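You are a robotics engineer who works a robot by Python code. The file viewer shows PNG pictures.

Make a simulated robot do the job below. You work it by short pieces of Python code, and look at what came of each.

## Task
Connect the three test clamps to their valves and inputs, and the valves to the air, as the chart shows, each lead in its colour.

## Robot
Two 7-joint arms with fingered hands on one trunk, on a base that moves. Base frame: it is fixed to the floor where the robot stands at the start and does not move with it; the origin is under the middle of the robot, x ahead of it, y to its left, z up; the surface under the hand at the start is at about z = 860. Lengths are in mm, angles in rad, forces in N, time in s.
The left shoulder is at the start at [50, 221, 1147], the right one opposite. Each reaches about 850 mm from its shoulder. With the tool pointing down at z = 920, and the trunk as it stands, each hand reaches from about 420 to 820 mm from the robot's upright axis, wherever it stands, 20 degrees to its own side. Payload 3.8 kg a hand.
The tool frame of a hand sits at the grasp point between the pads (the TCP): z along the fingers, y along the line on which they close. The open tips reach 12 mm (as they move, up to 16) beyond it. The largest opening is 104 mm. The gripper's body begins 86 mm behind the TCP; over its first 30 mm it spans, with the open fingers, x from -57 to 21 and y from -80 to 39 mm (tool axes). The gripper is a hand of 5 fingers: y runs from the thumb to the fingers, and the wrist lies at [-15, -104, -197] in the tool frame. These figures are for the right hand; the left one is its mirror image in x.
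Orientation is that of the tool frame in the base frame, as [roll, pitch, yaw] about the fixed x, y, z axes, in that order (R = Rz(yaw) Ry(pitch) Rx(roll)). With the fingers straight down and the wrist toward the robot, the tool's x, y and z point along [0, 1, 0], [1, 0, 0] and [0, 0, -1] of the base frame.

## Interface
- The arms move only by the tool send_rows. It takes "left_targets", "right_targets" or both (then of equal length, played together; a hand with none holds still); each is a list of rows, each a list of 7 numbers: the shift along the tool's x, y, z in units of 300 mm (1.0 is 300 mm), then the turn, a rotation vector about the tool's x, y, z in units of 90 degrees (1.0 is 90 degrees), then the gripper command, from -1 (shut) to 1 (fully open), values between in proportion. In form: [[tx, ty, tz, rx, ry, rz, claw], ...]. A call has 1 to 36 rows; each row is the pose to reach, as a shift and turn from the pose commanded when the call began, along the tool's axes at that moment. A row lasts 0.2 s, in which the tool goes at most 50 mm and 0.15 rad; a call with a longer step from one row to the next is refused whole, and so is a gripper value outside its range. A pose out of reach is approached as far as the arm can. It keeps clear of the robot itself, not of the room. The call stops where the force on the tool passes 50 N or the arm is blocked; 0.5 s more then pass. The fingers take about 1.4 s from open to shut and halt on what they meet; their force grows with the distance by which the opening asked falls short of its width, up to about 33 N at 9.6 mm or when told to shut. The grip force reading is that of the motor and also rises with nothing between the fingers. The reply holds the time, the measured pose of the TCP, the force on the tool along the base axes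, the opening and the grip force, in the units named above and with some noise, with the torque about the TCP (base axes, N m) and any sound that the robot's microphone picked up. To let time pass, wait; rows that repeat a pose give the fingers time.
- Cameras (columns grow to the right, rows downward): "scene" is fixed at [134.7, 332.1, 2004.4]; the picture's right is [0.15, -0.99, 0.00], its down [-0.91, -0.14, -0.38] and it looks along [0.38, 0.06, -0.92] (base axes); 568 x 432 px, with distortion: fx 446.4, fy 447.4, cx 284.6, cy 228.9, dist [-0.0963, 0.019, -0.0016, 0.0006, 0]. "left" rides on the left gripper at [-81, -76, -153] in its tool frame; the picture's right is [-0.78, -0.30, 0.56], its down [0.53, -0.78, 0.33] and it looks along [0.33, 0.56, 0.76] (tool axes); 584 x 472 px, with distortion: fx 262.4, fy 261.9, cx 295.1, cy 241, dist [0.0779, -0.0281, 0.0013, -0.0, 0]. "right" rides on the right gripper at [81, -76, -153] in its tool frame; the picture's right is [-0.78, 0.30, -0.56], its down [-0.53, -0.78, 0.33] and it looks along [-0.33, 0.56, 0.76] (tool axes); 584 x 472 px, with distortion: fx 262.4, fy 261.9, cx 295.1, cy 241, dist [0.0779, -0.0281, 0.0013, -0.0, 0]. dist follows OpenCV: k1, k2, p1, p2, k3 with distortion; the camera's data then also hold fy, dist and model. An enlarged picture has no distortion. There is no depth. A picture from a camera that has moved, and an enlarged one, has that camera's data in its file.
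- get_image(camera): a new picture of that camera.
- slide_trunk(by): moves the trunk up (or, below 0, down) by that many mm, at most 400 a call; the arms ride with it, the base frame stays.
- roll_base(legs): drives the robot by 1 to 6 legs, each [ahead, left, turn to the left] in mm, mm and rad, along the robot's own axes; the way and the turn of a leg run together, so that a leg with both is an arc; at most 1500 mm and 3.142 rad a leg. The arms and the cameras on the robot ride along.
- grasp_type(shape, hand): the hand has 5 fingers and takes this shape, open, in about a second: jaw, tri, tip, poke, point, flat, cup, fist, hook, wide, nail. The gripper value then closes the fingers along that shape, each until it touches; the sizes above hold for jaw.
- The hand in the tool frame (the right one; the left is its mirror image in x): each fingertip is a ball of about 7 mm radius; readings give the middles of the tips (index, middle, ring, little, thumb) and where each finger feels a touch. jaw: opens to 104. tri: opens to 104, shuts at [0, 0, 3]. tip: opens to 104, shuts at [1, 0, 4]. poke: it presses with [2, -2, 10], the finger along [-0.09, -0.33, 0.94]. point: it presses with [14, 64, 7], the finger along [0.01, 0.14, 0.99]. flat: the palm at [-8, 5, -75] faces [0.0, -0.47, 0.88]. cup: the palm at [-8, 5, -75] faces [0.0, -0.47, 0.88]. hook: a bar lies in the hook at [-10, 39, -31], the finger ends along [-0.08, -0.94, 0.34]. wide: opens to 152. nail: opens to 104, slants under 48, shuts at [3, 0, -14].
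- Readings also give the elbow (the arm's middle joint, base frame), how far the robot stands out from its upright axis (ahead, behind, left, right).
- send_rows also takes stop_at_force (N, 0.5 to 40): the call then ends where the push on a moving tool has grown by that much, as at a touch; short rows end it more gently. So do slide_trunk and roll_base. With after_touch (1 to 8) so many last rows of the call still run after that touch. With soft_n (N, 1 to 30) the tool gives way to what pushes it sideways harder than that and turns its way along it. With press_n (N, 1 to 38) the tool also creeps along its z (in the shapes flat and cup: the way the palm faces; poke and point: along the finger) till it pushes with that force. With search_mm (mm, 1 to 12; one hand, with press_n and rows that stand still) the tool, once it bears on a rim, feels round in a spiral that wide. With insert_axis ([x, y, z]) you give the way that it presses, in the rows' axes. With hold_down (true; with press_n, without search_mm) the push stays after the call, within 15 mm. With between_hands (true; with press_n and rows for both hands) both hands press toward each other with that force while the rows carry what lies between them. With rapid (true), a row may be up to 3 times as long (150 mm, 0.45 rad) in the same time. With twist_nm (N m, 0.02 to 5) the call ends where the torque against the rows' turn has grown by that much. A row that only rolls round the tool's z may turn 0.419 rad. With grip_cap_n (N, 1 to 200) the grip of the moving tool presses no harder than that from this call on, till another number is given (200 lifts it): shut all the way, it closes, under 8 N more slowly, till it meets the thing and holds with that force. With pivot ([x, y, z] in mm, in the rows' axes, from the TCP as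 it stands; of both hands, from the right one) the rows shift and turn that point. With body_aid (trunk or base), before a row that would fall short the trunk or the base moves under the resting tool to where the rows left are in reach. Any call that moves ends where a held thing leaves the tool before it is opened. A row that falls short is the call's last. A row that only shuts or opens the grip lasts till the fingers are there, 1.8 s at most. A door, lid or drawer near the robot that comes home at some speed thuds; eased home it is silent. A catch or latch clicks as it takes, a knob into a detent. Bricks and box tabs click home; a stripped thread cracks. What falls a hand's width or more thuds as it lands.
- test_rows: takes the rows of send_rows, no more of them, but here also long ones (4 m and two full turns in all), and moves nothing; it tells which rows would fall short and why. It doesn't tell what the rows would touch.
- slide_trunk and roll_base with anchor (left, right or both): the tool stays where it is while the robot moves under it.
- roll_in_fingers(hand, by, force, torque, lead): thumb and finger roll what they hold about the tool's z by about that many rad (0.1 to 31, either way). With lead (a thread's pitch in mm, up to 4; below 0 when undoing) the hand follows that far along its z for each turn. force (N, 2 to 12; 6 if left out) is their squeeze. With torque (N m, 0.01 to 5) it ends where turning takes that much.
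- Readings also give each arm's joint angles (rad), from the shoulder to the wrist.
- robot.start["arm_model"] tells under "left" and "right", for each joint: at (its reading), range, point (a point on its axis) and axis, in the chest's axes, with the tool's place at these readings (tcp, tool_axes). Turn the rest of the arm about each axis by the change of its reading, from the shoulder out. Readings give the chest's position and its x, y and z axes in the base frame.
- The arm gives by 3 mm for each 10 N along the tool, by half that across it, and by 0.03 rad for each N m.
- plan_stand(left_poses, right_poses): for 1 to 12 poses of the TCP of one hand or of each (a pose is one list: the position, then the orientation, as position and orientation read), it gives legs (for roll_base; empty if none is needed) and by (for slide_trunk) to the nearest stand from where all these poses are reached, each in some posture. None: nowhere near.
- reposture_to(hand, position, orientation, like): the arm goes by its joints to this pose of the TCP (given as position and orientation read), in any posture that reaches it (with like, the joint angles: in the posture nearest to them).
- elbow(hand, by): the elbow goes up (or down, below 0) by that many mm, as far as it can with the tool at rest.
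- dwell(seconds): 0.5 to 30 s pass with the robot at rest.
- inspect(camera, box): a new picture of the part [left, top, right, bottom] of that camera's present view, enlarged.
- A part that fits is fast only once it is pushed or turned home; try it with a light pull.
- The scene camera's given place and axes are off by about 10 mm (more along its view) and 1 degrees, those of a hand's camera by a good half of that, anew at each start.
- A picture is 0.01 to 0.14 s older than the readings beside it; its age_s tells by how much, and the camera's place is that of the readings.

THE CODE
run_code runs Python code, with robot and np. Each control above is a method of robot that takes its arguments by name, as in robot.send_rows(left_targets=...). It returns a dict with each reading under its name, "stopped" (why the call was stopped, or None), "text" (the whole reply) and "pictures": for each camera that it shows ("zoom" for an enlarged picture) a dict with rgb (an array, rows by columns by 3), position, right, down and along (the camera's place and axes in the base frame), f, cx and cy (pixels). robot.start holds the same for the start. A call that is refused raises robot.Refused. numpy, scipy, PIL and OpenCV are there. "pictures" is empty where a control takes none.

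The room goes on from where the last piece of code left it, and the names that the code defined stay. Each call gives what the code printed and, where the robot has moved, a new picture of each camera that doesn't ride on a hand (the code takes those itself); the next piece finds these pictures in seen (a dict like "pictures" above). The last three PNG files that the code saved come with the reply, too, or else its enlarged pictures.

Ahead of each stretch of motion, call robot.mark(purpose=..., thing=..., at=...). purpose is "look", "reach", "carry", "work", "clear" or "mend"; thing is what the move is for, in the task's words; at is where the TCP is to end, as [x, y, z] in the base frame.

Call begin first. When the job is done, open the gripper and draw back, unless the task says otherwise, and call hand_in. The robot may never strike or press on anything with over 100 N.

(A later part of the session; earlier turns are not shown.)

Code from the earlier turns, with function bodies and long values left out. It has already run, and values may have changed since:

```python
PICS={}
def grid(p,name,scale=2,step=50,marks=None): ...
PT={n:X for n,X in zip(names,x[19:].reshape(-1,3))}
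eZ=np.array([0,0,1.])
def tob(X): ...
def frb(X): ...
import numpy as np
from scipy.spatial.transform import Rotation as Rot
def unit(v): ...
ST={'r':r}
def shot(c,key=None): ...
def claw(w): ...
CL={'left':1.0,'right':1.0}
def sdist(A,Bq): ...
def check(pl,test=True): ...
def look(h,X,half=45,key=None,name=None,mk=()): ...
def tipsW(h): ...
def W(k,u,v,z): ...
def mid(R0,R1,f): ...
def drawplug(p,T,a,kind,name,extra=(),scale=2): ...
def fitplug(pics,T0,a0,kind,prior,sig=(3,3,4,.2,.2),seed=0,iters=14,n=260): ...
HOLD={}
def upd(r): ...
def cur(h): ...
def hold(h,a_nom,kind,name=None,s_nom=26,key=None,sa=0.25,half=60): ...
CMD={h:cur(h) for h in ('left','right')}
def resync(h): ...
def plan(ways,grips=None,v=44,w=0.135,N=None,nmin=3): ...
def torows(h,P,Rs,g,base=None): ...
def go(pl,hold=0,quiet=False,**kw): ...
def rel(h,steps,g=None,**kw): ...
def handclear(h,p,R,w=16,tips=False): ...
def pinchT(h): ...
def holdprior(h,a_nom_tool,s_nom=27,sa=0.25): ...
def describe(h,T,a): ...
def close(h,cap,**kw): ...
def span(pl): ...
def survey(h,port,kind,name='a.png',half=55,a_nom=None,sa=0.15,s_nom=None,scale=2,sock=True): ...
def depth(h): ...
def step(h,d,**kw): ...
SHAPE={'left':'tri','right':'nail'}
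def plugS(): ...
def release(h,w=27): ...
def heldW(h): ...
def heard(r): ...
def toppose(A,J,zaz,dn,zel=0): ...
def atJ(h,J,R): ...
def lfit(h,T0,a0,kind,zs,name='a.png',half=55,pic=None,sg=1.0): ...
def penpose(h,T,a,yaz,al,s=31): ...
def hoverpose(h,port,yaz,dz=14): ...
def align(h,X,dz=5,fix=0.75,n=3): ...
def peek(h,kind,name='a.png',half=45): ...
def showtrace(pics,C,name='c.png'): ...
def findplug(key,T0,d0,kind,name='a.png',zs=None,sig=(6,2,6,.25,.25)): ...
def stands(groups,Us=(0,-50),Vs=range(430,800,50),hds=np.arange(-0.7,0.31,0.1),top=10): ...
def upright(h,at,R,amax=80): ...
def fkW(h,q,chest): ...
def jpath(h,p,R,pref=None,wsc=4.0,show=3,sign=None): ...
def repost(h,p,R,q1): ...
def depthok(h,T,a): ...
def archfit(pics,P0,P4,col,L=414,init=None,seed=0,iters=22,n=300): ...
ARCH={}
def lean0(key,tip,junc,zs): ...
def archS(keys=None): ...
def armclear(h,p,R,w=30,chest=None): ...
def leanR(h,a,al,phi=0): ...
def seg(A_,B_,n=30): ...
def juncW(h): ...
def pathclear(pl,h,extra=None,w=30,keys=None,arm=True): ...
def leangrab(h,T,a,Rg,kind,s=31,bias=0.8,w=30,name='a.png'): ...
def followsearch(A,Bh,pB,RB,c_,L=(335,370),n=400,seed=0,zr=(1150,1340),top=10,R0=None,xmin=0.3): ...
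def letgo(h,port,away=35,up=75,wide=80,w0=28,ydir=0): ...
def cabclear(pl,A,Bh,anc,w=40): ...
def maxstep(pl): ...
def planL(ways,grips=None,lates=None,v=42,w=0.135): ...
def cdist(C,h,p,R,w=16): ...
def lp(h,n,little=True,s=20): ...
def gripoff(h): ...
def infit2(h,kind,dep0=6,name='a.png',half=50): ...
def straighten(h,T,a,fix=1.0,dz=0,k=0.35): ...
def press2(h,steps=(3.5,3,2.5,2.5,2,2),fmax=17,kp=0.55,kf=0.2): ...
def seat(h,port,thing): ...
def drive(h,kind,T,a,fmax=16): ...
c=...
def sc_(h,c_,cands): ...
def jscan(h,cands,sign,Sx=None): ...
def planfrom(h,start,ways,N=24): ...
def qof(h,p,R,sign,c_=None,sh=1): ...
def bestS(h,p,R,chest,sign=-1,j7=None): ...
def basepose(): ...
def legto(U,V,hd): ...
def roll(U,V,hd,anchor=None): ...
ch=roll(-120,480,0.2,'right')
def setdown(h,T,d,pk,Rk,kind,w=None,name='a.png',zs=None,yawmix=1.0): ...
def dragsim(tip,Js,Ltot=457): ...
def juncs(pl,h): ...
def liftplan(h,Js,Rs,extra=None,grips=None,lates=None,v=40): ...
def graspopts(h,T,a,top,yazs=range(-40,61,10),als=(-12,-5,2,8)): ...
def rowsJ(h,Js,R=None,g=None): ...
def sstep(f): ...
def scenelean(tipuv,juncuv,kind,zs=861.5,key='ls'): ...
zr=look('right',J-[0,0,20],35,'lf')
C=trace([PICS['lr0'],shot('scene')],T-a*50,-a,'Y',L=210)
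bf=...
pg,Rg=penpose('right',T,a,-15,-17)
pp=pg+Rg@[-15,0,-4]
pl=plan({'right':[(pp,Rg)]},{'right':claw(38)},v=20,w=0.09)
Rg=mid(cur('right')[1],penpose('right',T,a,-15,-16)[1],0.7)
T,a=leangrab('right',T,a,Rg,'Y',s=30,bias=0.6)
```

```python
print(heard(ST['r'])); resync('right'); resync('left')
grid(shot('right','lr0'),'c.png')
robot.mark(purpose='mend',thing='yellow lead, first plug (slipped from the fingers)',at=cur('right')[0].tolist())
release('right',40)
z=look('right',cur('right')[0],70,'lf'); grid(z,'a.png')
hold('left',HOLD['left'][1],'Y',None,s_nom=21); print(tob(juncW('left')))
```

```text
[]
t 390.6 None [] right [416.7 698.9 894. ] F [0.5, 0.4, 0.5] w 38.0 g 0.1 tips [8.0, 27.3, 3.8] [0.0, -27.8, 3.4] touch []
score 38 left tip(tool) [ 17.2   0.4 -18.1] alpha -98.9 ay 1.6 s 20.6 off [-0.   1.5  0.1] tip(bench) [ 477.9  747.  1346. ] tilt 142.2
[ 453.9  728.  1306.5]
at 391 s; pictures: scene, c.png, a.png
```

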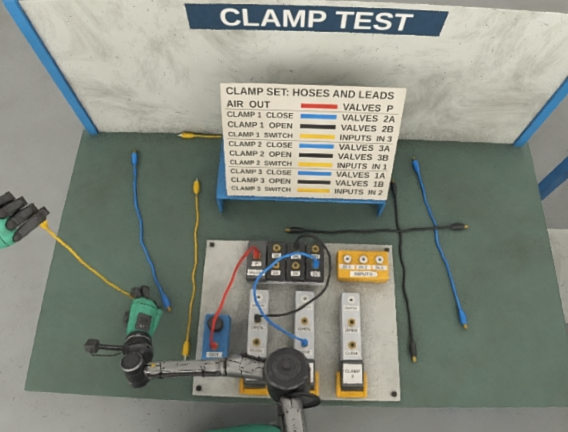

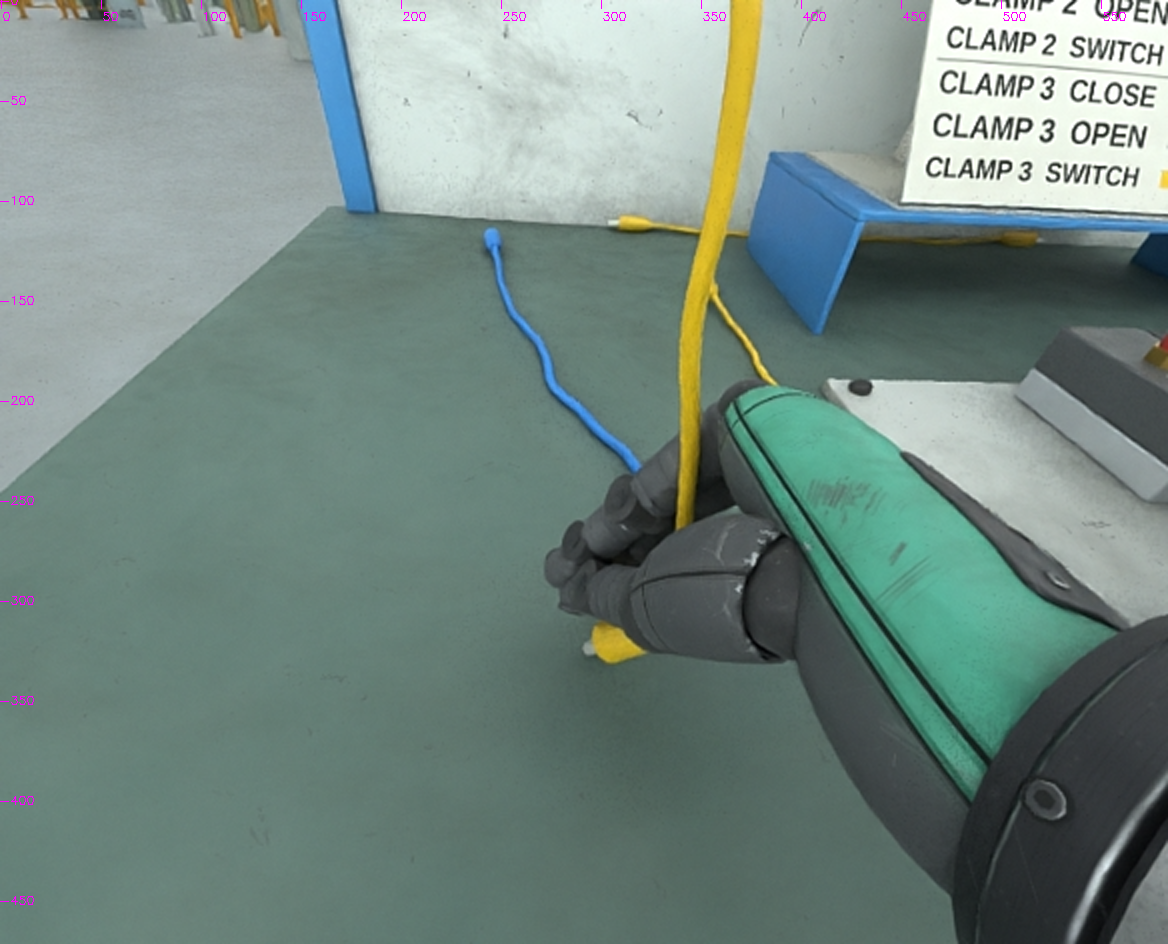

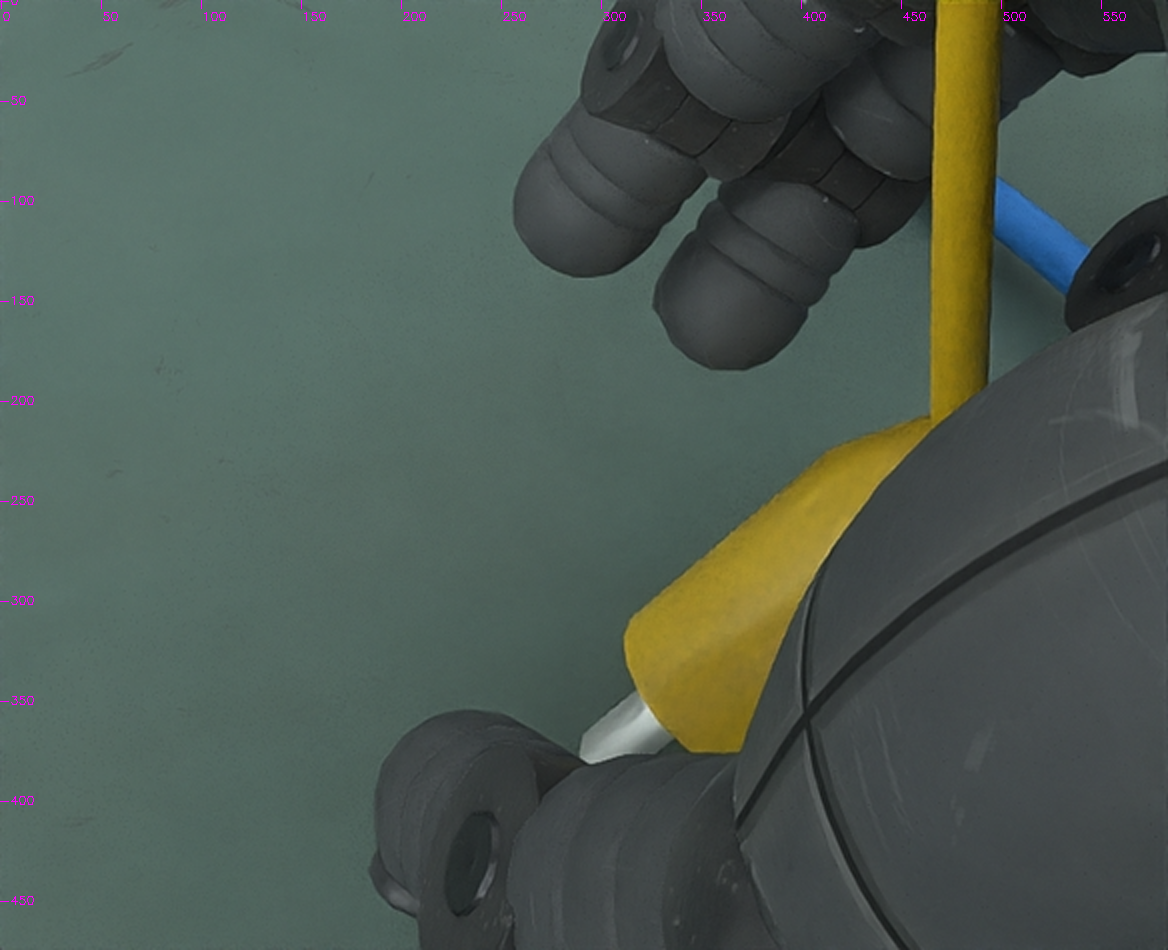

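```python
T0,a0=lean0('lf',(592,752),(950,450),862.5); print(tob(T0),tob(a0*100))
bf=None
for sd_ in range(4):
    f=fitplug([PICS['lf']],T0,a0,'Y',lambda T_,a_:[(T_[2]-862.5)/1.5]+list((a_-a0)/0.25),sig=(3,3,2,.15,.15),seed=sd_); print(tob(f[0]),tob(f[1]*100),round(f[2]))
    if bf is None or f[2]>bf[2]: bf=f
T,a=bf[:2]; drawplug(PICS['lf'],T,a,'Y','a.png'); print(tob(T-a*50),np.linalg.norm(T-a*50-juncW('left')),'lean %.0f toward %.0f'%(np.degrees(np.arccos(-a[2])),np.degrees(np.arctan2(*tob(a)[[1,0]])))); describe('right',T,a)
grid(shot('right','lr0'),'b.png')
```

```text
[408.9 698.7 862.5] [ -1.5  52.5 -85.1]
[409.2 698.4 860.6] [-10.1  61.1 -78.5] 36
[408.7 698.5 861.5] [ -9.6  61.5 -78.3] 36
[408.9 698.4 861. ] [-10.   61.  -78.6] 37
[408.8 698.5 861.1] [-10.2  61.1 -78.5] 36
[413.9 667.9 900.3] 412.5617269755456 lean 38 toward 99
right tip(tool) [-20.3 -13.5  21.5] alpha 2.8 ay -28.2 s 21.0 off [-20.8  -3.1  -0.6] tip(bench) [408.9 698.4 861. ] tilt 38.2
at 391 s; pictures: a.png, b.png
```

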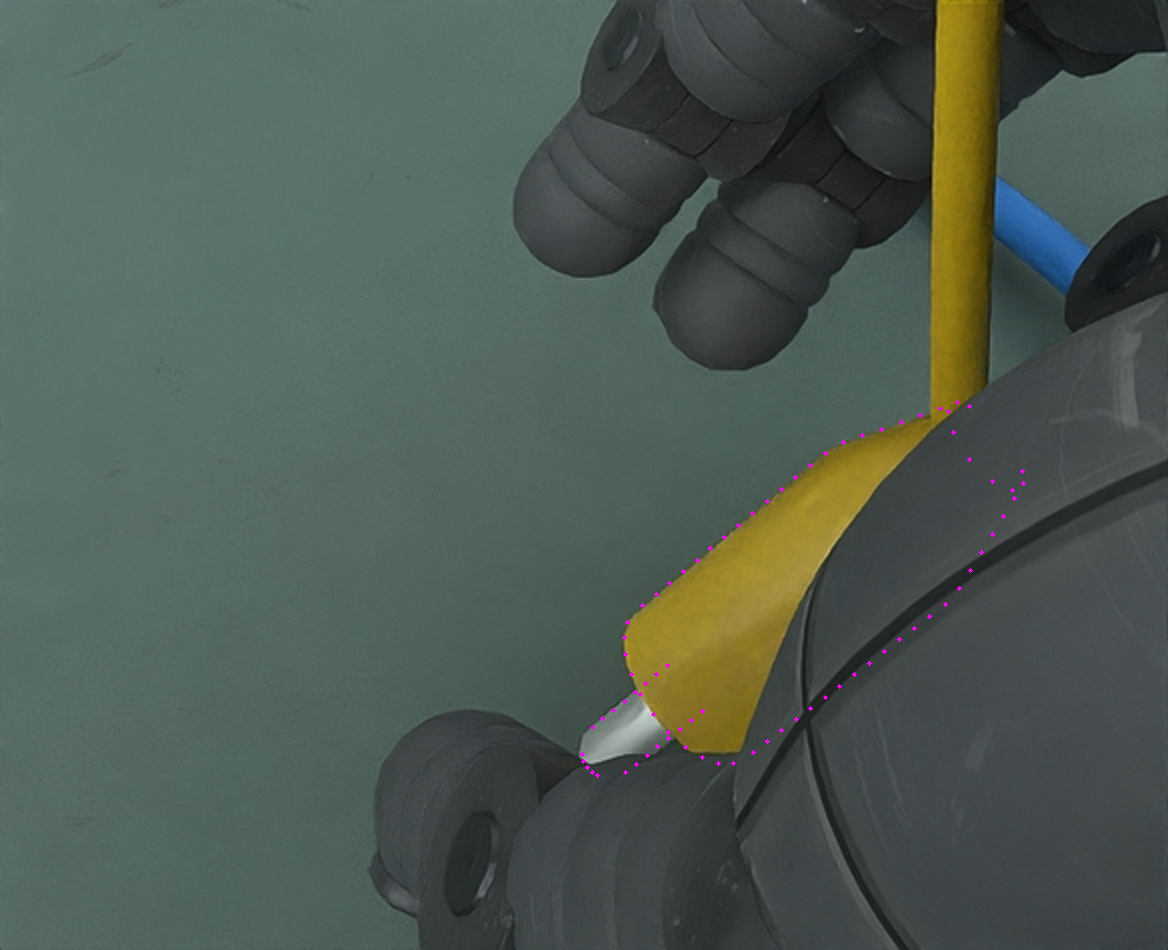

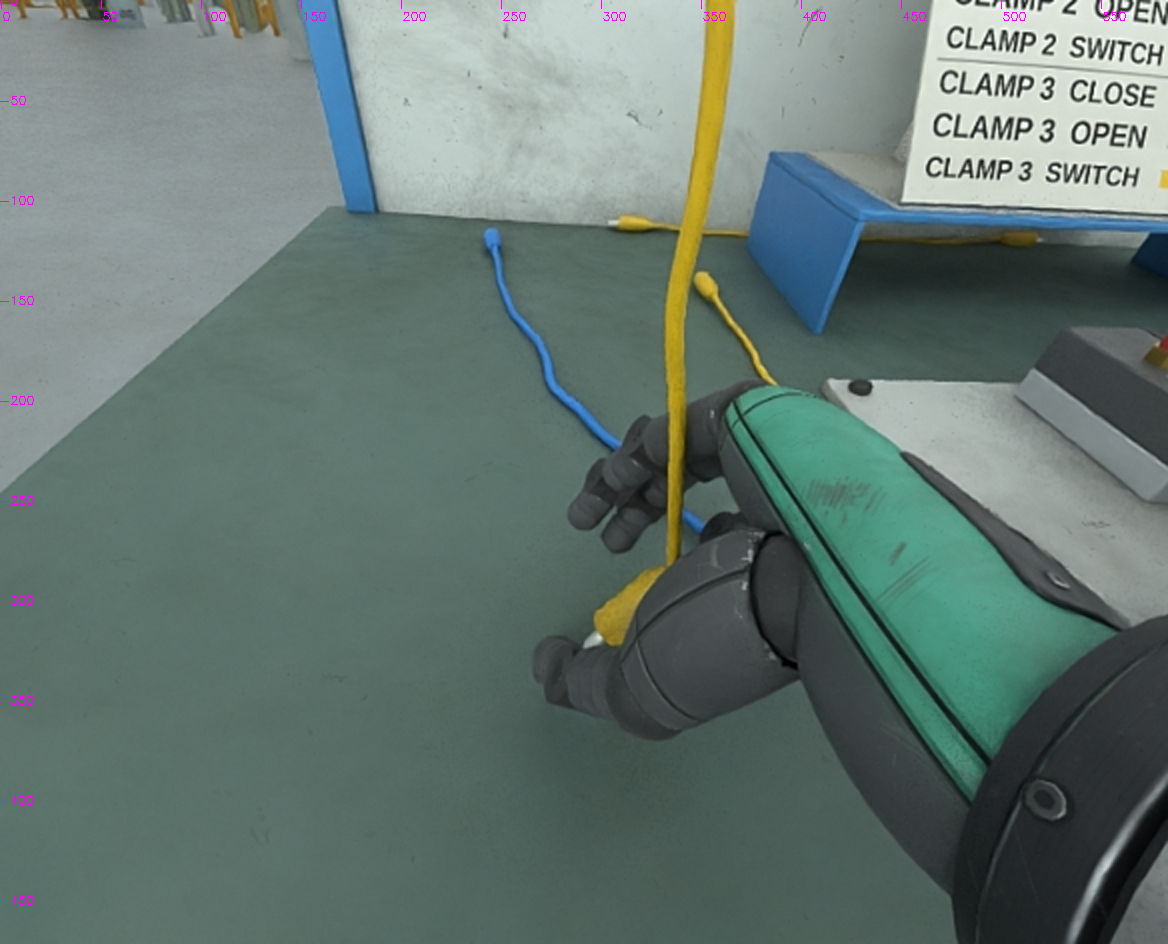

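```python
cab=seg(T-a*52,juncW('left'),80); body=seg(T,T-a*45,8)
pg,Rg=penpose('right',T,a,0,4,s=30); pp=pg+Rg@[-2,0,-6]; p0,R0=cur('right')
pl=plan({'right':[(p0+0.55*(pp-p0)+[0,0,3],mid(R0,Rg,0.35)),(pp,Rg)]},{'right':claw(40)},v=16,w=0.09); check(pl)
print([(cdist(cab,'right',p_,R_,40),cdist(body,'right',p_,R_,40)-5) for p_,R_ in zip(pl['right'][0],pl['right'][1].as_matrix())],armclear('right',pg,Rg))
```

```text
right N 8 clear 7 (33.1, 'table', [-9.5, 37.72727272727273, -24.0]) track (0.14, 0.58, 81) [1.37, 0.43, -1.46, 1.66, 0.71, -0.97, 1.75]
arm-arm 0 238
every row is in reach
right fingertips at the last pose, as now bent (base frame): [[352.0, 731.0, 891.0], [354.0, 717.0, 882.0], [332.0, 666.0, 925.0], [333.0, 653.0, 924.0], [299.0, 714.0, 892.0]]
[(-2, 8), (4, 12), (11, 11), (17, 11), (20, 12), (21, 12), (22, 12), (22, 12)] (0.6, 32, -4)
at 391 s; pictures: scene
```

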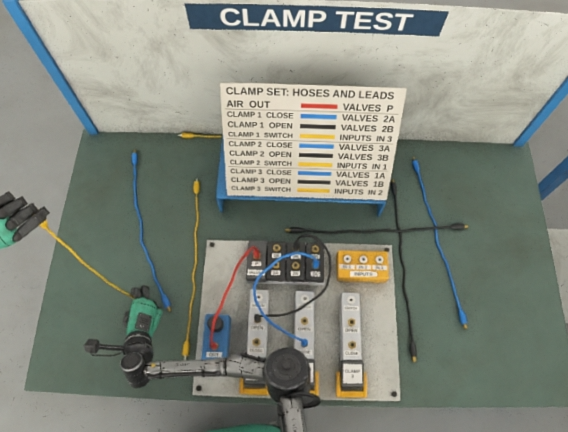

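```python
pg,Rg=penpose('right',T,a,-8,7,s=30); pp=pg+Rg@[-2,0,-5]; print(armclear('right',pg,Rg))
pl=plan({'right':[(p0+0.55*(pp-p0)+[0,0,3],mid(R0,Rg,0.35)),(pp,Rg)]},{'right':claw(36)},v=16,w=0.09)
robot.mark(purpose='reach',thing='yellow lead, first plug',at=pg.tolist())
go(pl,hold=1)
T,a=lfit('right',T,a,'Y',861.5,sg=1.0)
```

```text
(0.76, 53, 15)
["right joints allow a turn about the tool's z of: [1.745, -0.873]"]
err [ 0.5  1.1 -1.1] 0.006 t 392.7 None [] right [412.  673.6 891.9] F [-0.1, -0.5, 0.9] w 35.4 g 0.1 tips [7.7, 25.0, 5.4] [-0.5, -26.4, 2.8] touch []
plug [408.4 697.5 860.6] axis [-34.2  57.2 -74.5] lean 42 toward 121 score 50
right tip(tool) [ 5.2  0.7 39.1] alpha 5.3 ay -14.4 s 34.3 off [2.7 9.9 2.3] tip(bench) [408.4 697.5 860.6] tilt 41.8
at 393 s; pictures: scene, a.png
```

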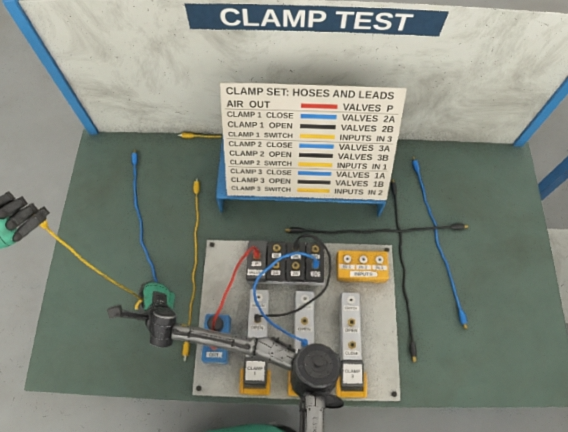

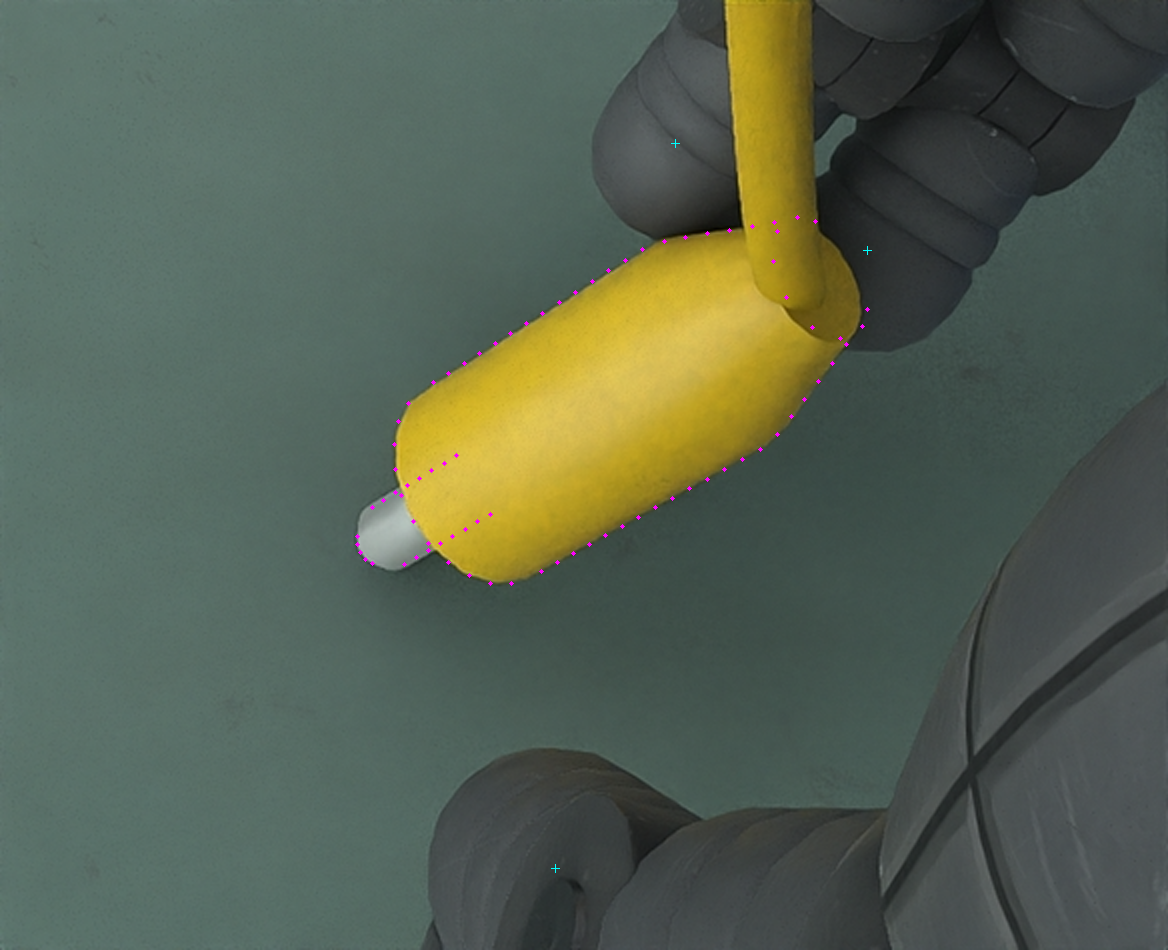

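```python
R=cur('right')[1]
rel('right',[R@[1.2,-0.5,2.5],R@[1.8,-1,4.0]],g=claw(30))
T,a=lfit('right',T,a,'Y',861.0,sg=1.0,name='b.png')
m=np.mean(pinchT('right'),0); p,R=cur('right'); Tt=R.T@(T-p); at=R.T@a; s=(Tt-m)@at; off=Tt-at*s-m
if abs(off[0])<1.8 and 27<s<35:
    close('right',18); hold('right',unit(at*[1,0.3,1]),'Y','a.png',s_nom=s); print(ST['r'].get('right_touch'))
```

```text
["right joints allow a turn about the tool's z of: [1.745, -0.873]"]
err [1.1 1.7 1.3] 0.006 t 393.4 None [] right [410.  677.6 888.3] F [-0.2, 0.5, 0.1] w 28.4 g 0.1 tips [7.7, 20.4, 4.4] [0.1, -17.6, 2.1] touch []
   moved [-1.8  2.9 -4.8]
plug [408.3 696.8 859.8] axis [-23.7  60.4 -76.1] lean 40 toward 111 score 48
right tip(tool) [ 4.1  2.  33.7] alpha 6.8 ay -8.2 s 30.5 off [0.7 5.  0.6] tip(bench) [408.3 696.8 859.8] tilt 40.4
t 395.3 None [] right [410.2 677.4 888.8] F [-0.5, 0.5, 0.4] w 7.9 g 12.3 tips [7.7, 8.3, 3.8] [0.2, -12.7, 2.0] touch [[5.0, 5.0, 4.8], [-7.0, 5.8, 2.6], [-0.6, -8.0, 3.2]]
score 27 right tip(tool) [ 2.9 -0.7 35.7] alpha 9.7 ay 0.9 s 32.8 off [-2.6  0.7  0.4] tip(bench) [405.5 696.8 858.3] tilt 40.5
[[5.0, 5.0, 4.8], [-7.0, 5.8, 2.6], None, None, [-0.6, -8.0, 3.2]]
at 395 s; pictures: scene, b.png, a.png
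```

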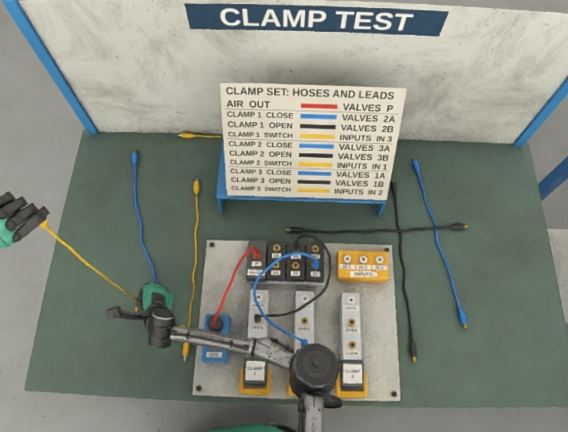

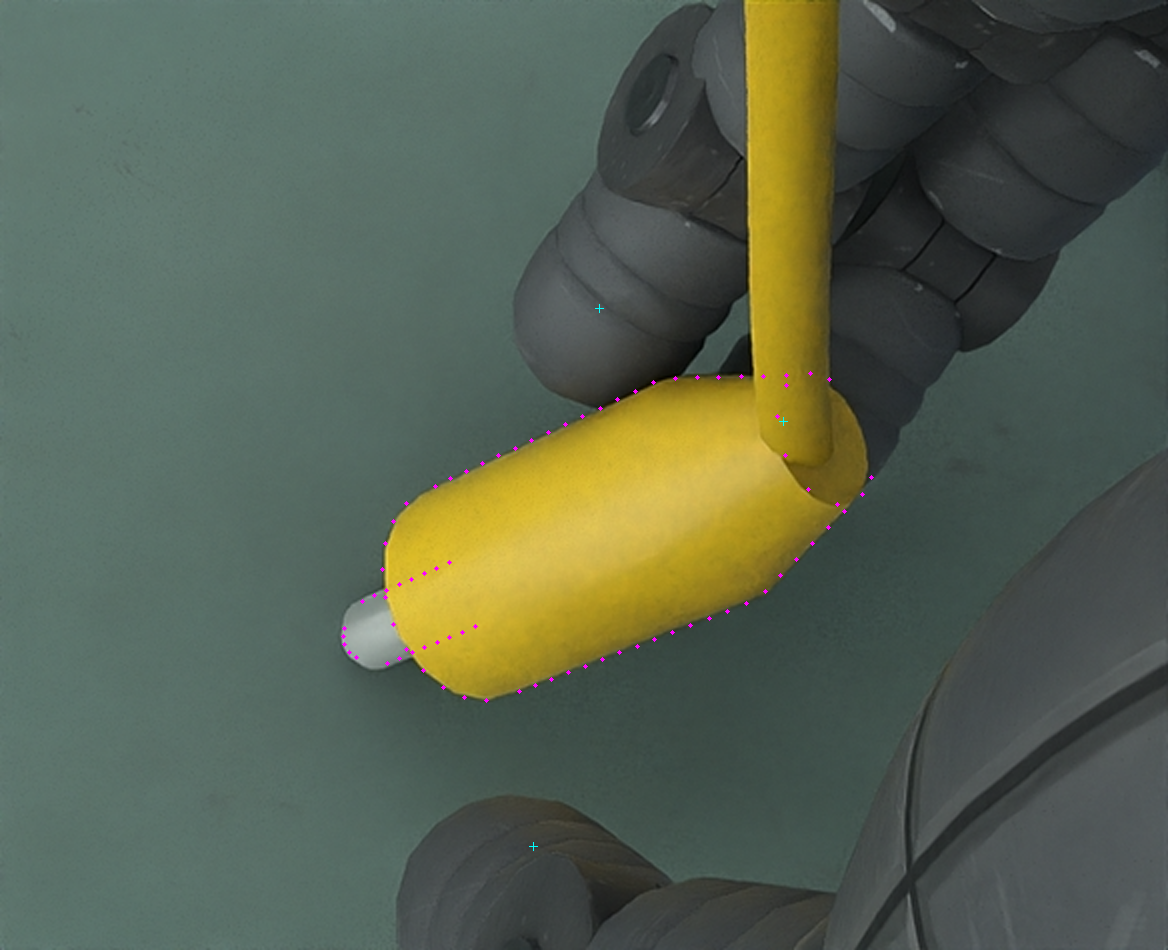

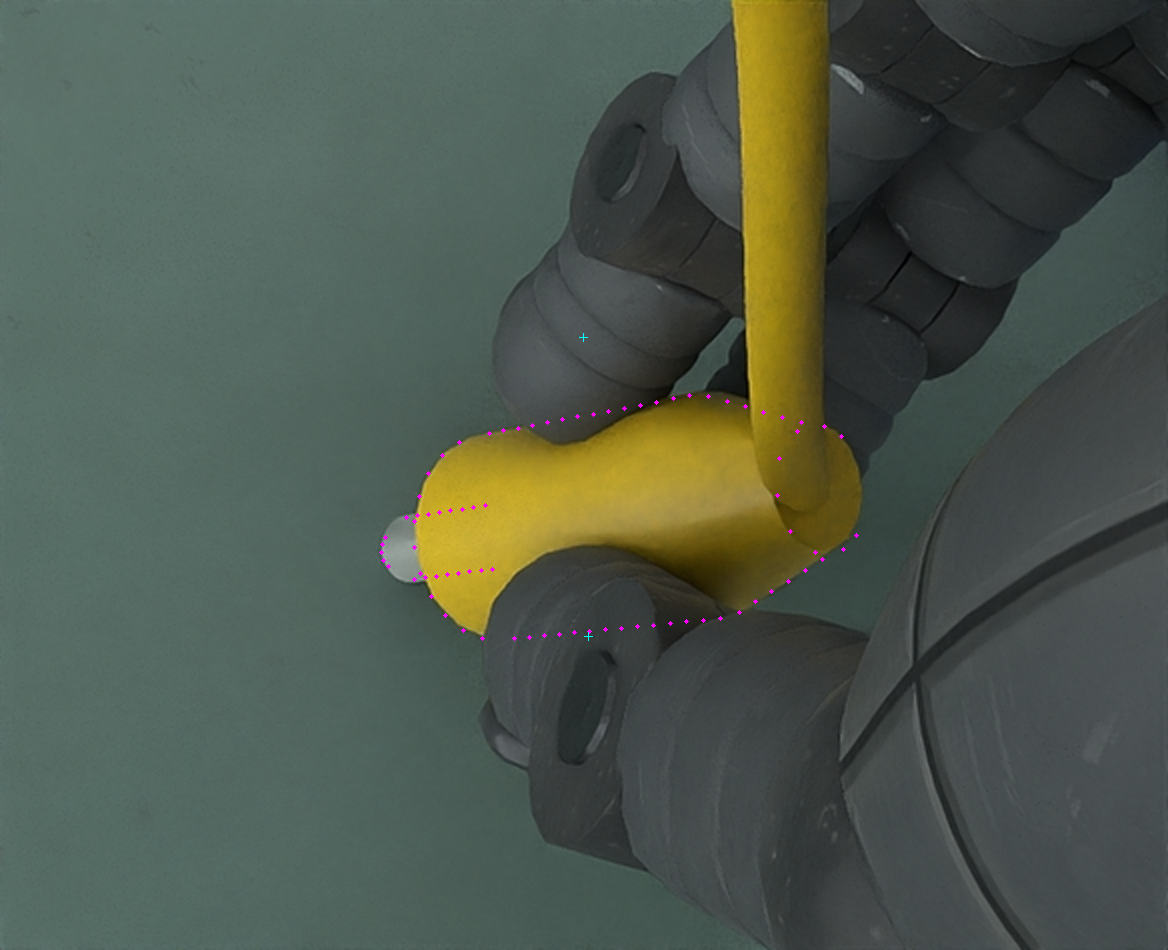

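```python
_holdprior0=holdprior
def holdprior(h,a_nom_tool,s_nom=27,sa=0.25):
    T0,an,pr=_holdprior0(h,a_nom_tool,s_nom,sa); tc=ST['r'].get(h+'_touch') or [None]*5
    if SHAPE[h]!='tri' or tc[0] is None or tc[1] is None: return T0,an,pr
    tw=tipsW(h)[[0,1,4]]
    def prior(T,a):
        v=tw-T; d=np.linalg.norm(v-np.outer(v@a,a),axis=1); x=pr(T,a); x[1]*=0.6
        return x+[(d[0]-d[1])/0.7]
    return T0,an,prior
def tipd(h):
    T,a=heldW(h); v=tipsW(h)[[0,1,4]]-T; return np.linalg.norm(v-np.outer(v@a,a),axis=1).round(1)
print(tipd('right'),ST['r']['right_fingertips'])
hold('right',HOLD['right'][1],'Y','a.png',s_nom=30); print(tipd('right'))
C,c=archfit([PICS['sz'],PICS['r'],PICS['l']],PT['C1O']+[0,0,37],PT['2B']+[0,0,37],'K',init=np.array([frb([400,250,980]),frb([500,140,1000]),frb([600,230,1030])])); print(round(c),[tob(x).round().tolist() for x in C[::4]]); ARCH['K1']=C
showtrace([PICS['sz'],PICS['r']],C,'b.png')
for y in (0,15,30,45,60,75):
    p,R=hoverpose('right','C2S',y); print(y,bestS('right',p,R,ch)[0],[cdist(ARCH[k],'right',p-[0,0,27],R) for k in ARCH],handclear('right',p-[0,0,27],R,16)[:2])
```

```text
[13.8 12.4 11.9] [[7.7, 8.3, 3.8], [-8.3, 9.8, 4.0], [-25.5, -7.5, -60.5], [-35.5, -7.8, -66.0], [0.2, -12.7, 2.0]]
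score 27 right tip(tool) [ 3.5 -1.2 34.3] alpha 9.8 ay 0.6 s 31.5 off [-1.8  0.3  0.3] tip(bench) [405.1 696.6 859.8] tilt 40.7
[13.6 13.1 11.4]
82 [[384.0, 376.0, 957.0], [395.0, 320.0, 928.0], [416.0, 270.0, 916.0], [443.0, 232.0, 920.0], [473.0, 208.0, 936.0], [503.0, 200.0, 959.0], [531.0, 208.0, 985.0], [554.0, 226.0, 1005.0], [569.0, 251.0, 1012.0], [573.0, 274.0, 996.0]]
0 0.44 [51, 36, 14] (11.9, 'clamp')
15 0.43 [83, 38, 13] (11.9, 'clamp')
30 0.46 [101, 39, 14] (11.9, 'clamp')
45 0.52 [106, 35, 13] (11.9, 'clamp')
60 0.61 [107, 33, 13] (11.9, 'clamp')
75 0.72 [110, 33, 13] (11.9, 'clamp')
at 395 s; pictures: a.png, b.png
```

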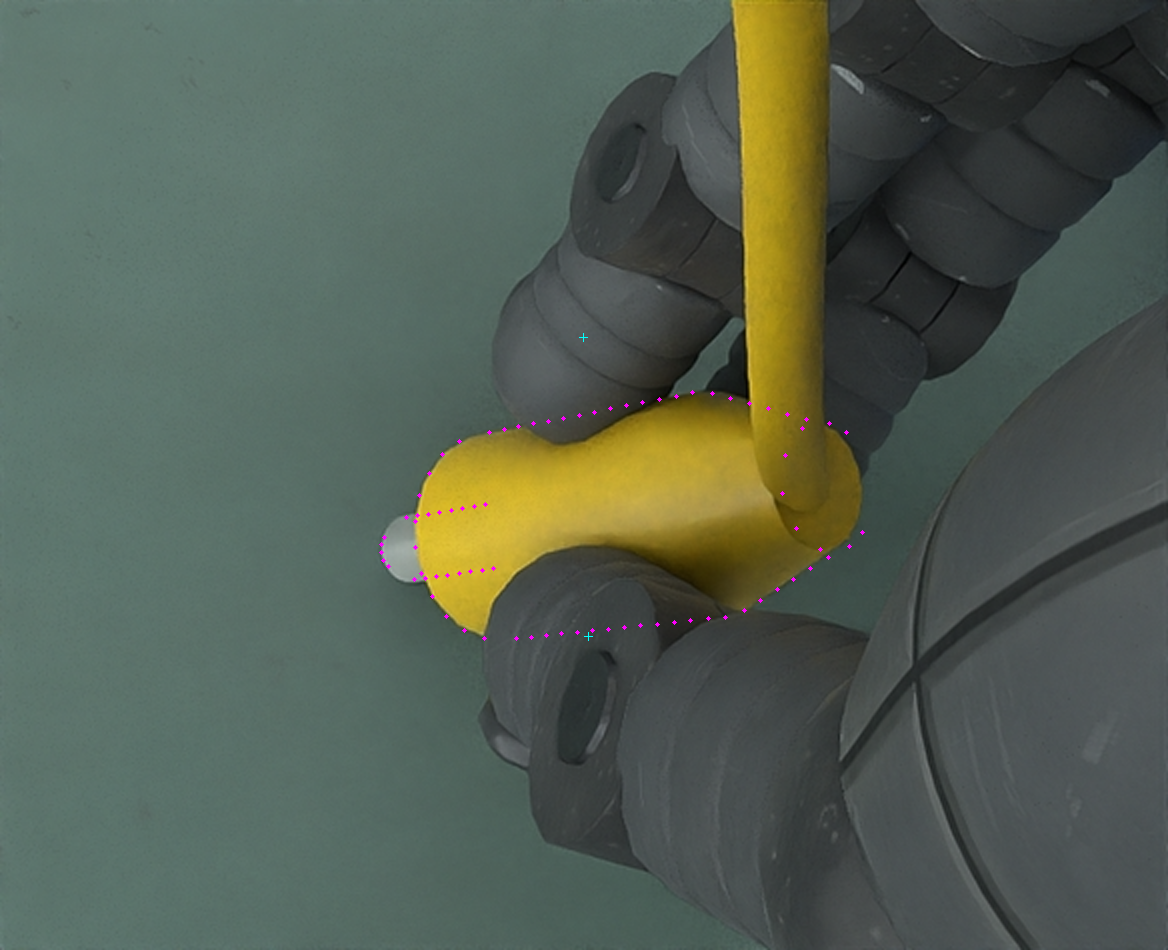

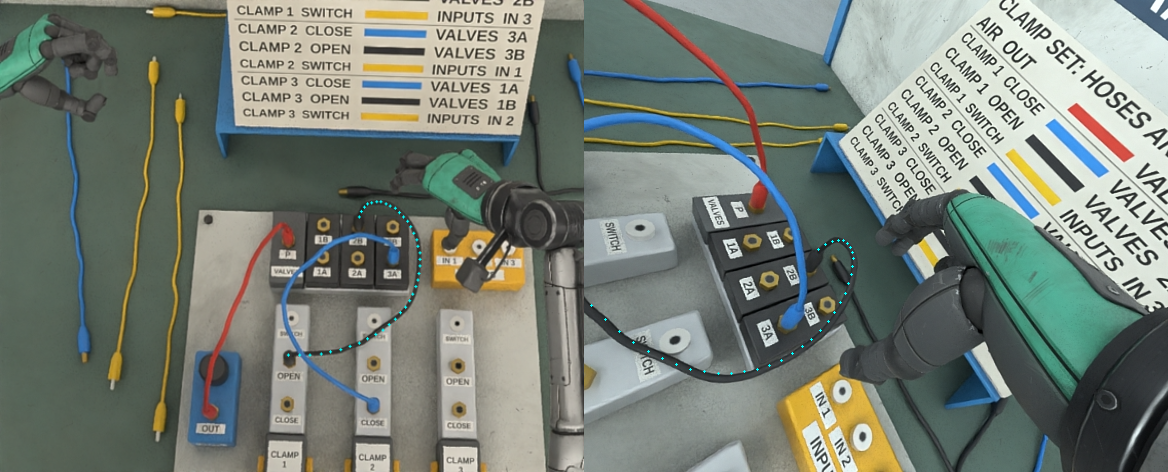

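```python
def carryplan(Bh,A,port,yaz,viaB,viaA,RAf,lateA=2,fr=None,v=40):
    p0,R0=cur(Bh); pH,RH=hoverpose(Bh,port,yaz); RL=cur(A)[1]; n=len(viaB); fr=fr or [min(1,(i+0.4)/(n-0.6)) for i in range(n)]
    wB=[(frb(x),mid(R0,RH,f)) for x,f in zip(viaB,fr)]+[(pH,RH)]
    wA=[atJ(A,J,mid(RL,RAf,(i+1)/len(viaA))) for i,J in enumerate(viaA)]
    pl=planL({Bh:wB,A:wA},None,{A:lateA},v=v); check(pl); print('span',span(pl)); pathclear(pl,Bh,None,16,arm=False)
    print('tip',[round(sdist(np.r_[(p_+R_@HOLD[Bh][0]),4][None],archS())) for p_,R_ in zip(pl[Bh][0],pl[Bh][1].as_matrix())])
    return pl,pH
RLf=toppose('left',[0,0,0],-30,-50,-20)[1]
print(bestS('left',*atJ('left',[420,440,1285],RLf),ch)[0])
pl,pH=carryplan('right','left','C2S',28,[[412,660,960],[420,570,1110],[430,430,1175],[437,285,1110]],[[440,750,1350],[420,640,1370],[415,440,1285]],RLf)
```

```text
0.88
left N 21 clear 0 (99.0, 'table', [-2.0, 15.0, -14.0]) track (0.18, 0.42, 96) [2.02, 0.54, -1.47, 1.66, 2.11, -0.14, -1.05]
right N 21 clear 20 (38.9, 'clamp', [8.5, 15.0, 3.0]) track (0.48, 0.4, 84) [1.44, 1.4, -1.25, 2.06, 1.17, -1.11, 0.38]
arm-arm 10 131
every row is in reach
left fingertips at the last pose, as now bent (base frame): [[368.0, 492.0, 1315.0], [337.0, 524.0, 1330.0], [339.0, 537.0, 1344.0], [341.0, 545.0, 1353.0], [370.0, 512.0, 1300.0]]
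right fingertips at the last pose, as now bent (base frame): [[405.0, 324.0, 964.0], [416.0, 311.0, 967.0], [405.0, 298.0, 1033.0], [410.0, 290.0, 1041.0], [392.0, 306.0, 968.0]]
span [406, 379, 348, 325, 311, 305, 298, 284, 272, 262, 256, 256, 261, 268, 278, 291, 303, 318, 337, 348, 351]
[[56, 40], [65, 69], [82, 99], [95, 99], [97, 99], [101, 99], [99, 99], [92, 99], [91, 99], [77, 99], [68, 99], [64, 99], [60, 99], [67, 99], [75, 99], [63, 99], [47, 99], [33, 99], [30, 69], [32, 46], [33, 39]]
tip [249, 234, 216, 201, 187, 168, 146, 121, 94, 69, 48, 38, 46, 69, 65, 67, 69, 77, 44, 23, 17]
at 395 s; pictures: scene
```

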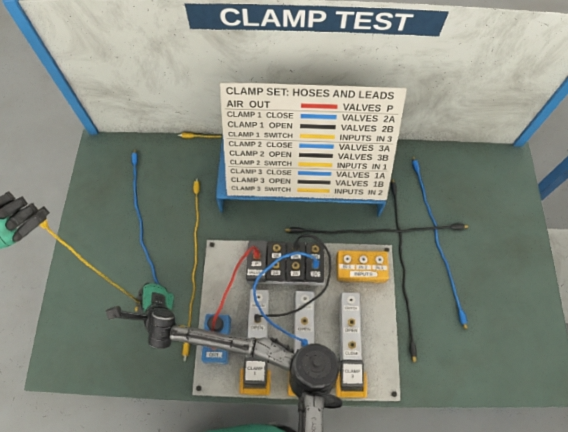

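```python
RLf=toppose('left',[0,0,0],-25,-58,-38)[1]
pl,pH=carryplan('right','left','C2S',28,[[412,660,960],[420,570,1110],[430,430,1175],[437,285,1110]],[[435,750,1350],[410,640,1370],[400,440,1285]],RLf)
robot.mark(purpose='carry',thing='yellow lead to clamp 2 SWITCH',at=pH.tolist())
go(pl,hold=1)
T,a,X=survey('right','C2S','Y'); print(tipd('right'))
grid(shot('right','r'),'b.png')
```

```text
left N 21 clear 0 (99.0, 'table', [-2.0, 15.0, -14.0]) track (0.15, 0.42, 99) [2.15, 0.44, -1.45, 1.51, 2.01, -0.56, -0.8]
right N 21 clear 20 (38.9, 'clamp', [8.5, 15.0, 3.0]) track (0.48, 0.4, 84) [1.44, 1.4, -1.25, 2.06, 1.17, -1.11, 0.38]
arm-arm 10 123
every row is in reach
left fingertips at the last pose, as now bent (base frame): [[361.0, 484.0, 1312.0], [334.0, 510.0, 1341.0], [340.0, 520.0, 1357.0], [344.0, 526.0, 1367.0], [359.0, 507.0, 1302.0]]
right fingertips at the last pose, as now bent (base frame): [[405.0, 324.0, 964.0], [416.0, 311.0, 967.0], [405.0, 298.0, 1033.0], [410.0, 290.0, 1041.0], [392.0, 306.0, 968.0]]
span [406, 379, 348, 325, 311, 306, 298, 284, 271, 262, 257, 257, 262, 270, 280, 292, 304, 319, 338, 349, 353]
[[56, 40], [65, 69], [82, 99], [95, 99], [97, 99], [101, 99], [99, 99], [92, 99], [91, 99], [77, 99], [68, 99], [64, 99], [60, 99], [67, 99], [75, 99], [63, 99], [47, 99], [33, 99], [30, 69], [32, 46], [33, 39]]
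tip [249, 234, 216, 201, 187, 168, 146, 121, 94, 69, 48, 38, 46, 69, 65, 67, 69, 77, 44, 23, 17]
["left joints allow a turn about the tool's z of: [1.92, -0.175]", "right joints allow a turn about the tool's z of: [2.618, -3.142]"]
err [4.3 1.6 1.7] 0.004 t 400.3 None [] right [435.2 263.2 967.8] F [0.0, 0.4, -0.5] w 4.7 g 12.7 tips [9.7, 6.0, 3.8] [-0.4, -13.6, 3.2] touch [[4.6, 3.4, 4.1], [-7.3, 6.1, 4.0], [-1.3, -8.4, 2.7]]
err [-0.4 -0.8 -0.5] 0.004 t 400.3 None [] left [ 430.5  442.7 1301.9] F [0.8, 0.0, 0.0] w 10.7 g 11.8 tips [-2.8, 11.1, -14.1] [-3.4, -14.4, -14.7] touch [[-3.1, 7.0, -14.6], [-3.4, -9.1, -14.6]]
score 24 right tip(tool) [ 2.3 -2.6 34. ] alpha 7.7 ay -0.6 s 30.6 off [-1.7  0.8  0.2] tip(bench) [433.7 257.1 932.9] tilt 2.4
  socket shift [-1.4 -1.9  0.5]  tip-hole (bench) [-3.5 -1.4 12.4]  depth -2.5 lateral -2.8  axis [0.0, -0.04, -1.0]
[14.1 13.6 11.4]
at 400 s; pictures: scene, a.png, b.png
```

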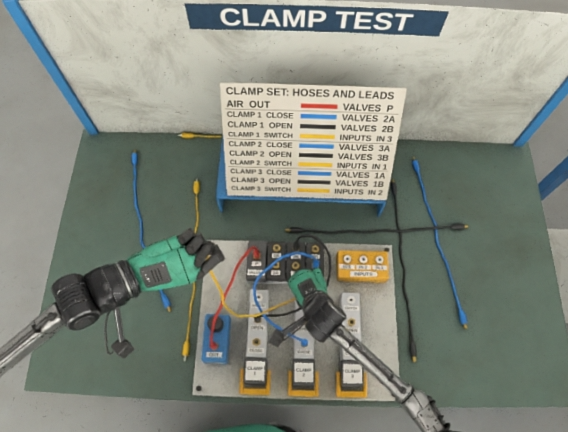

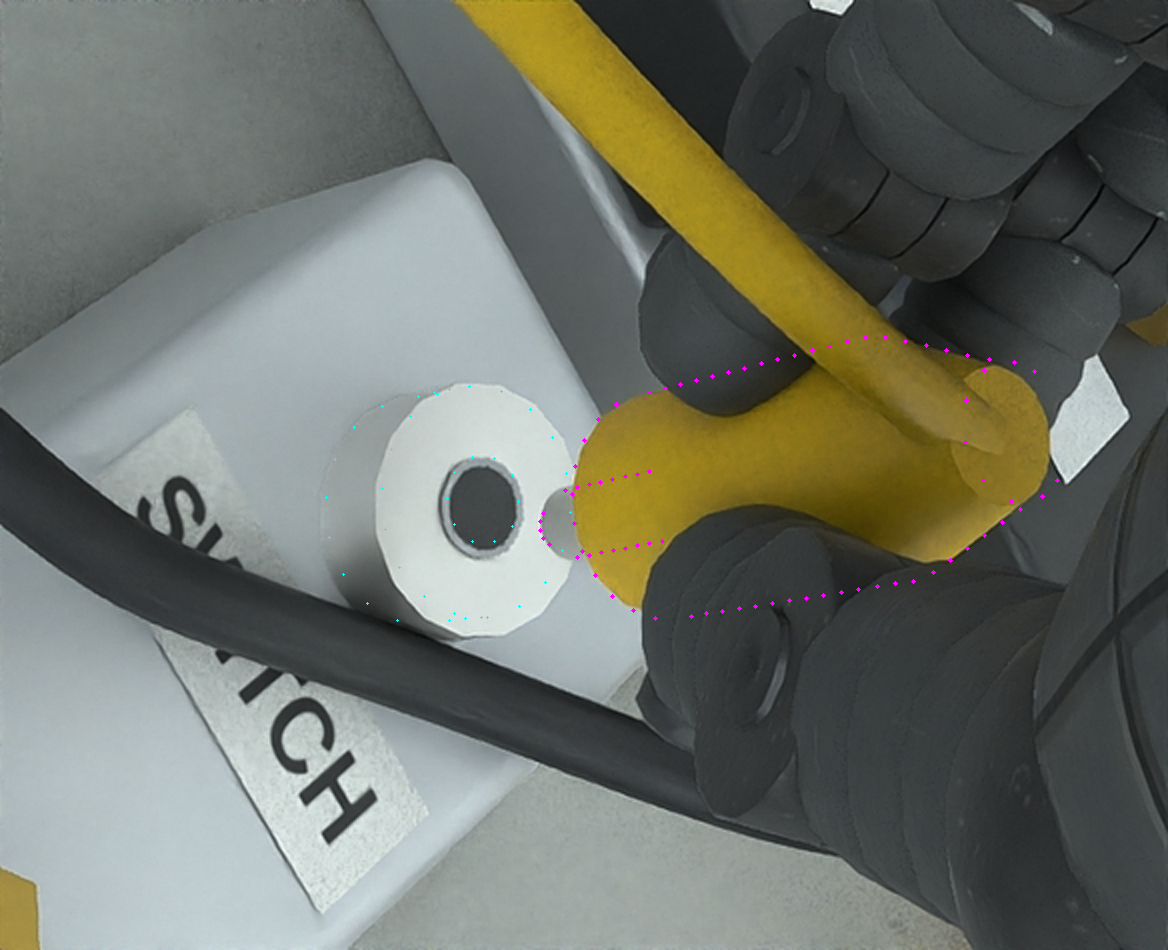

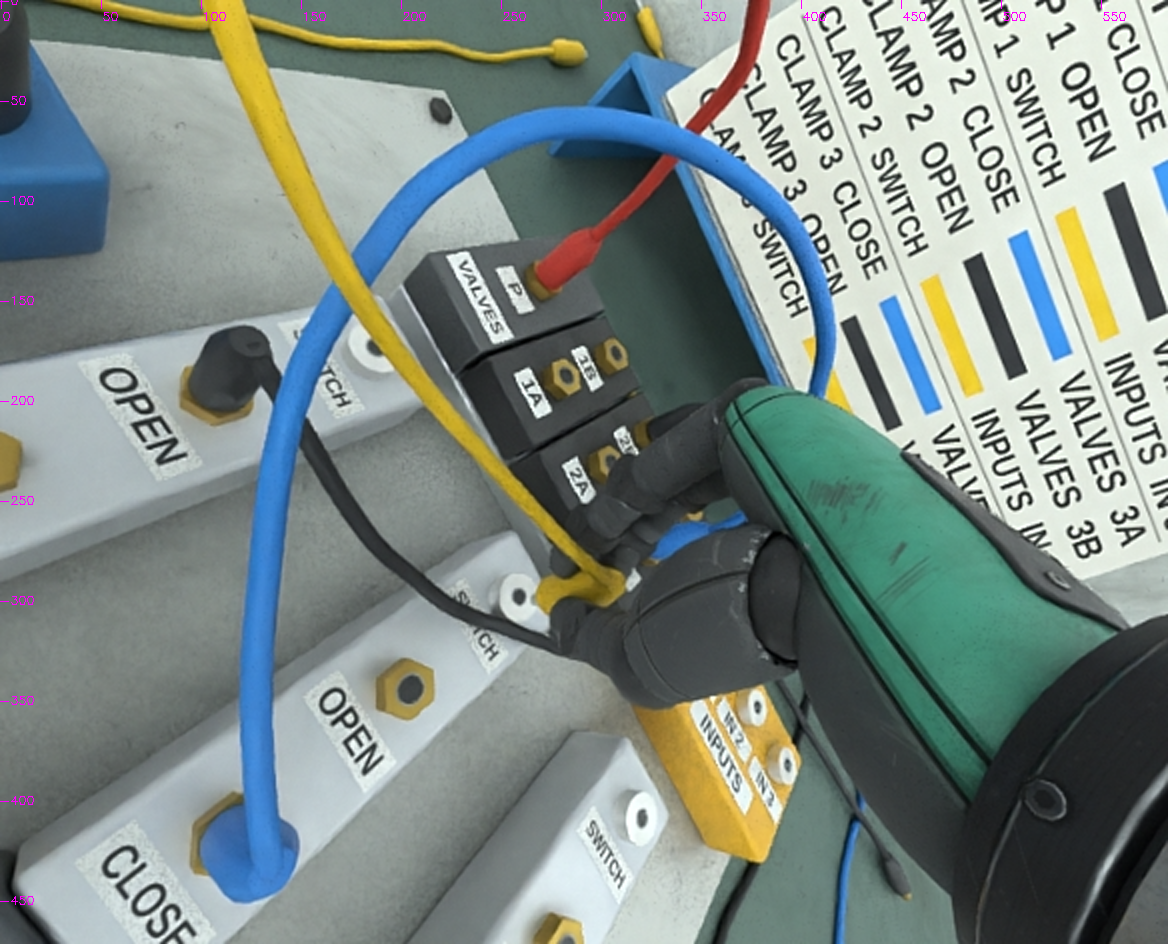

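```python
Xh=W('last_right',482,508,X[2]); print(tob(Xh),tob(X)); X=Xh
def enter(h,port,thing,kind,deep=3.5):
    robot.mark(purpose='work',thing=thing,at=(X-[0,0,13.4]-cur(h)[1]@HOLD[h][0]).tolist())
    align(h,X); e=frb(depth(h)); lat=-e*[1,1,0]*(0.6 if np.linalg.norm(e[:2])>0.5 else 0)
    if np.linalg.norm(e[:2])>1.6:
        step(h,lat); e=frb(depth(h)); lat=-e*[1,1,0]*(0.5 if np.linalg.norm(e[:2])>0.7 else 0)
    p,R=CMD[h]; dz=e[2]+deep; P=np.array([p+lat-eZ*dz*f for f in (0.25,0.55,0.85,1,1)])
    r=upd(robot.send_rows(**{h+'_targets':torows(h,P,Rot.from_matrix([R]*5),np.full(5,CL[h]))})); CMD[h]=(P[-1],R); d=depth(h); F=r[h+'_ft_force'][2]; print('tip',d,'F',tob(r[h+'_ft_force']))
    peek(h,kind,'b.png',half=35)
    return infit2(h,kind,dep0=2.5)
T,a=enter('right','C2S','yellow plug into clamp 2 SWITCH','Y',deep=3.0)
```

```text
[436.7 258.  920.6] [437.2 258.5 920.6]
tip [0.7 0.1 8.2] F [ 0.   0.1 -0.1] g 12.2 None
tip [ 2.3  1.7 -0.2] F [-0.   0.5  5.7]
score 24 tip-hole [ 0.3  0.5 -1.9] axis [-23.3  -0.1 -97.2]
right tip(tool) [ 2.4 -4.9 35.6] alpha 14.8 ay -12.3 s 32.1 off [-4.6  4.2  2.2] tip(bench) [437.  258.5 918.7] tilt 13.5
gripoff [7.7 0.5 0. ]
at 403 s; pictures: scene, b.png, a.png
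```

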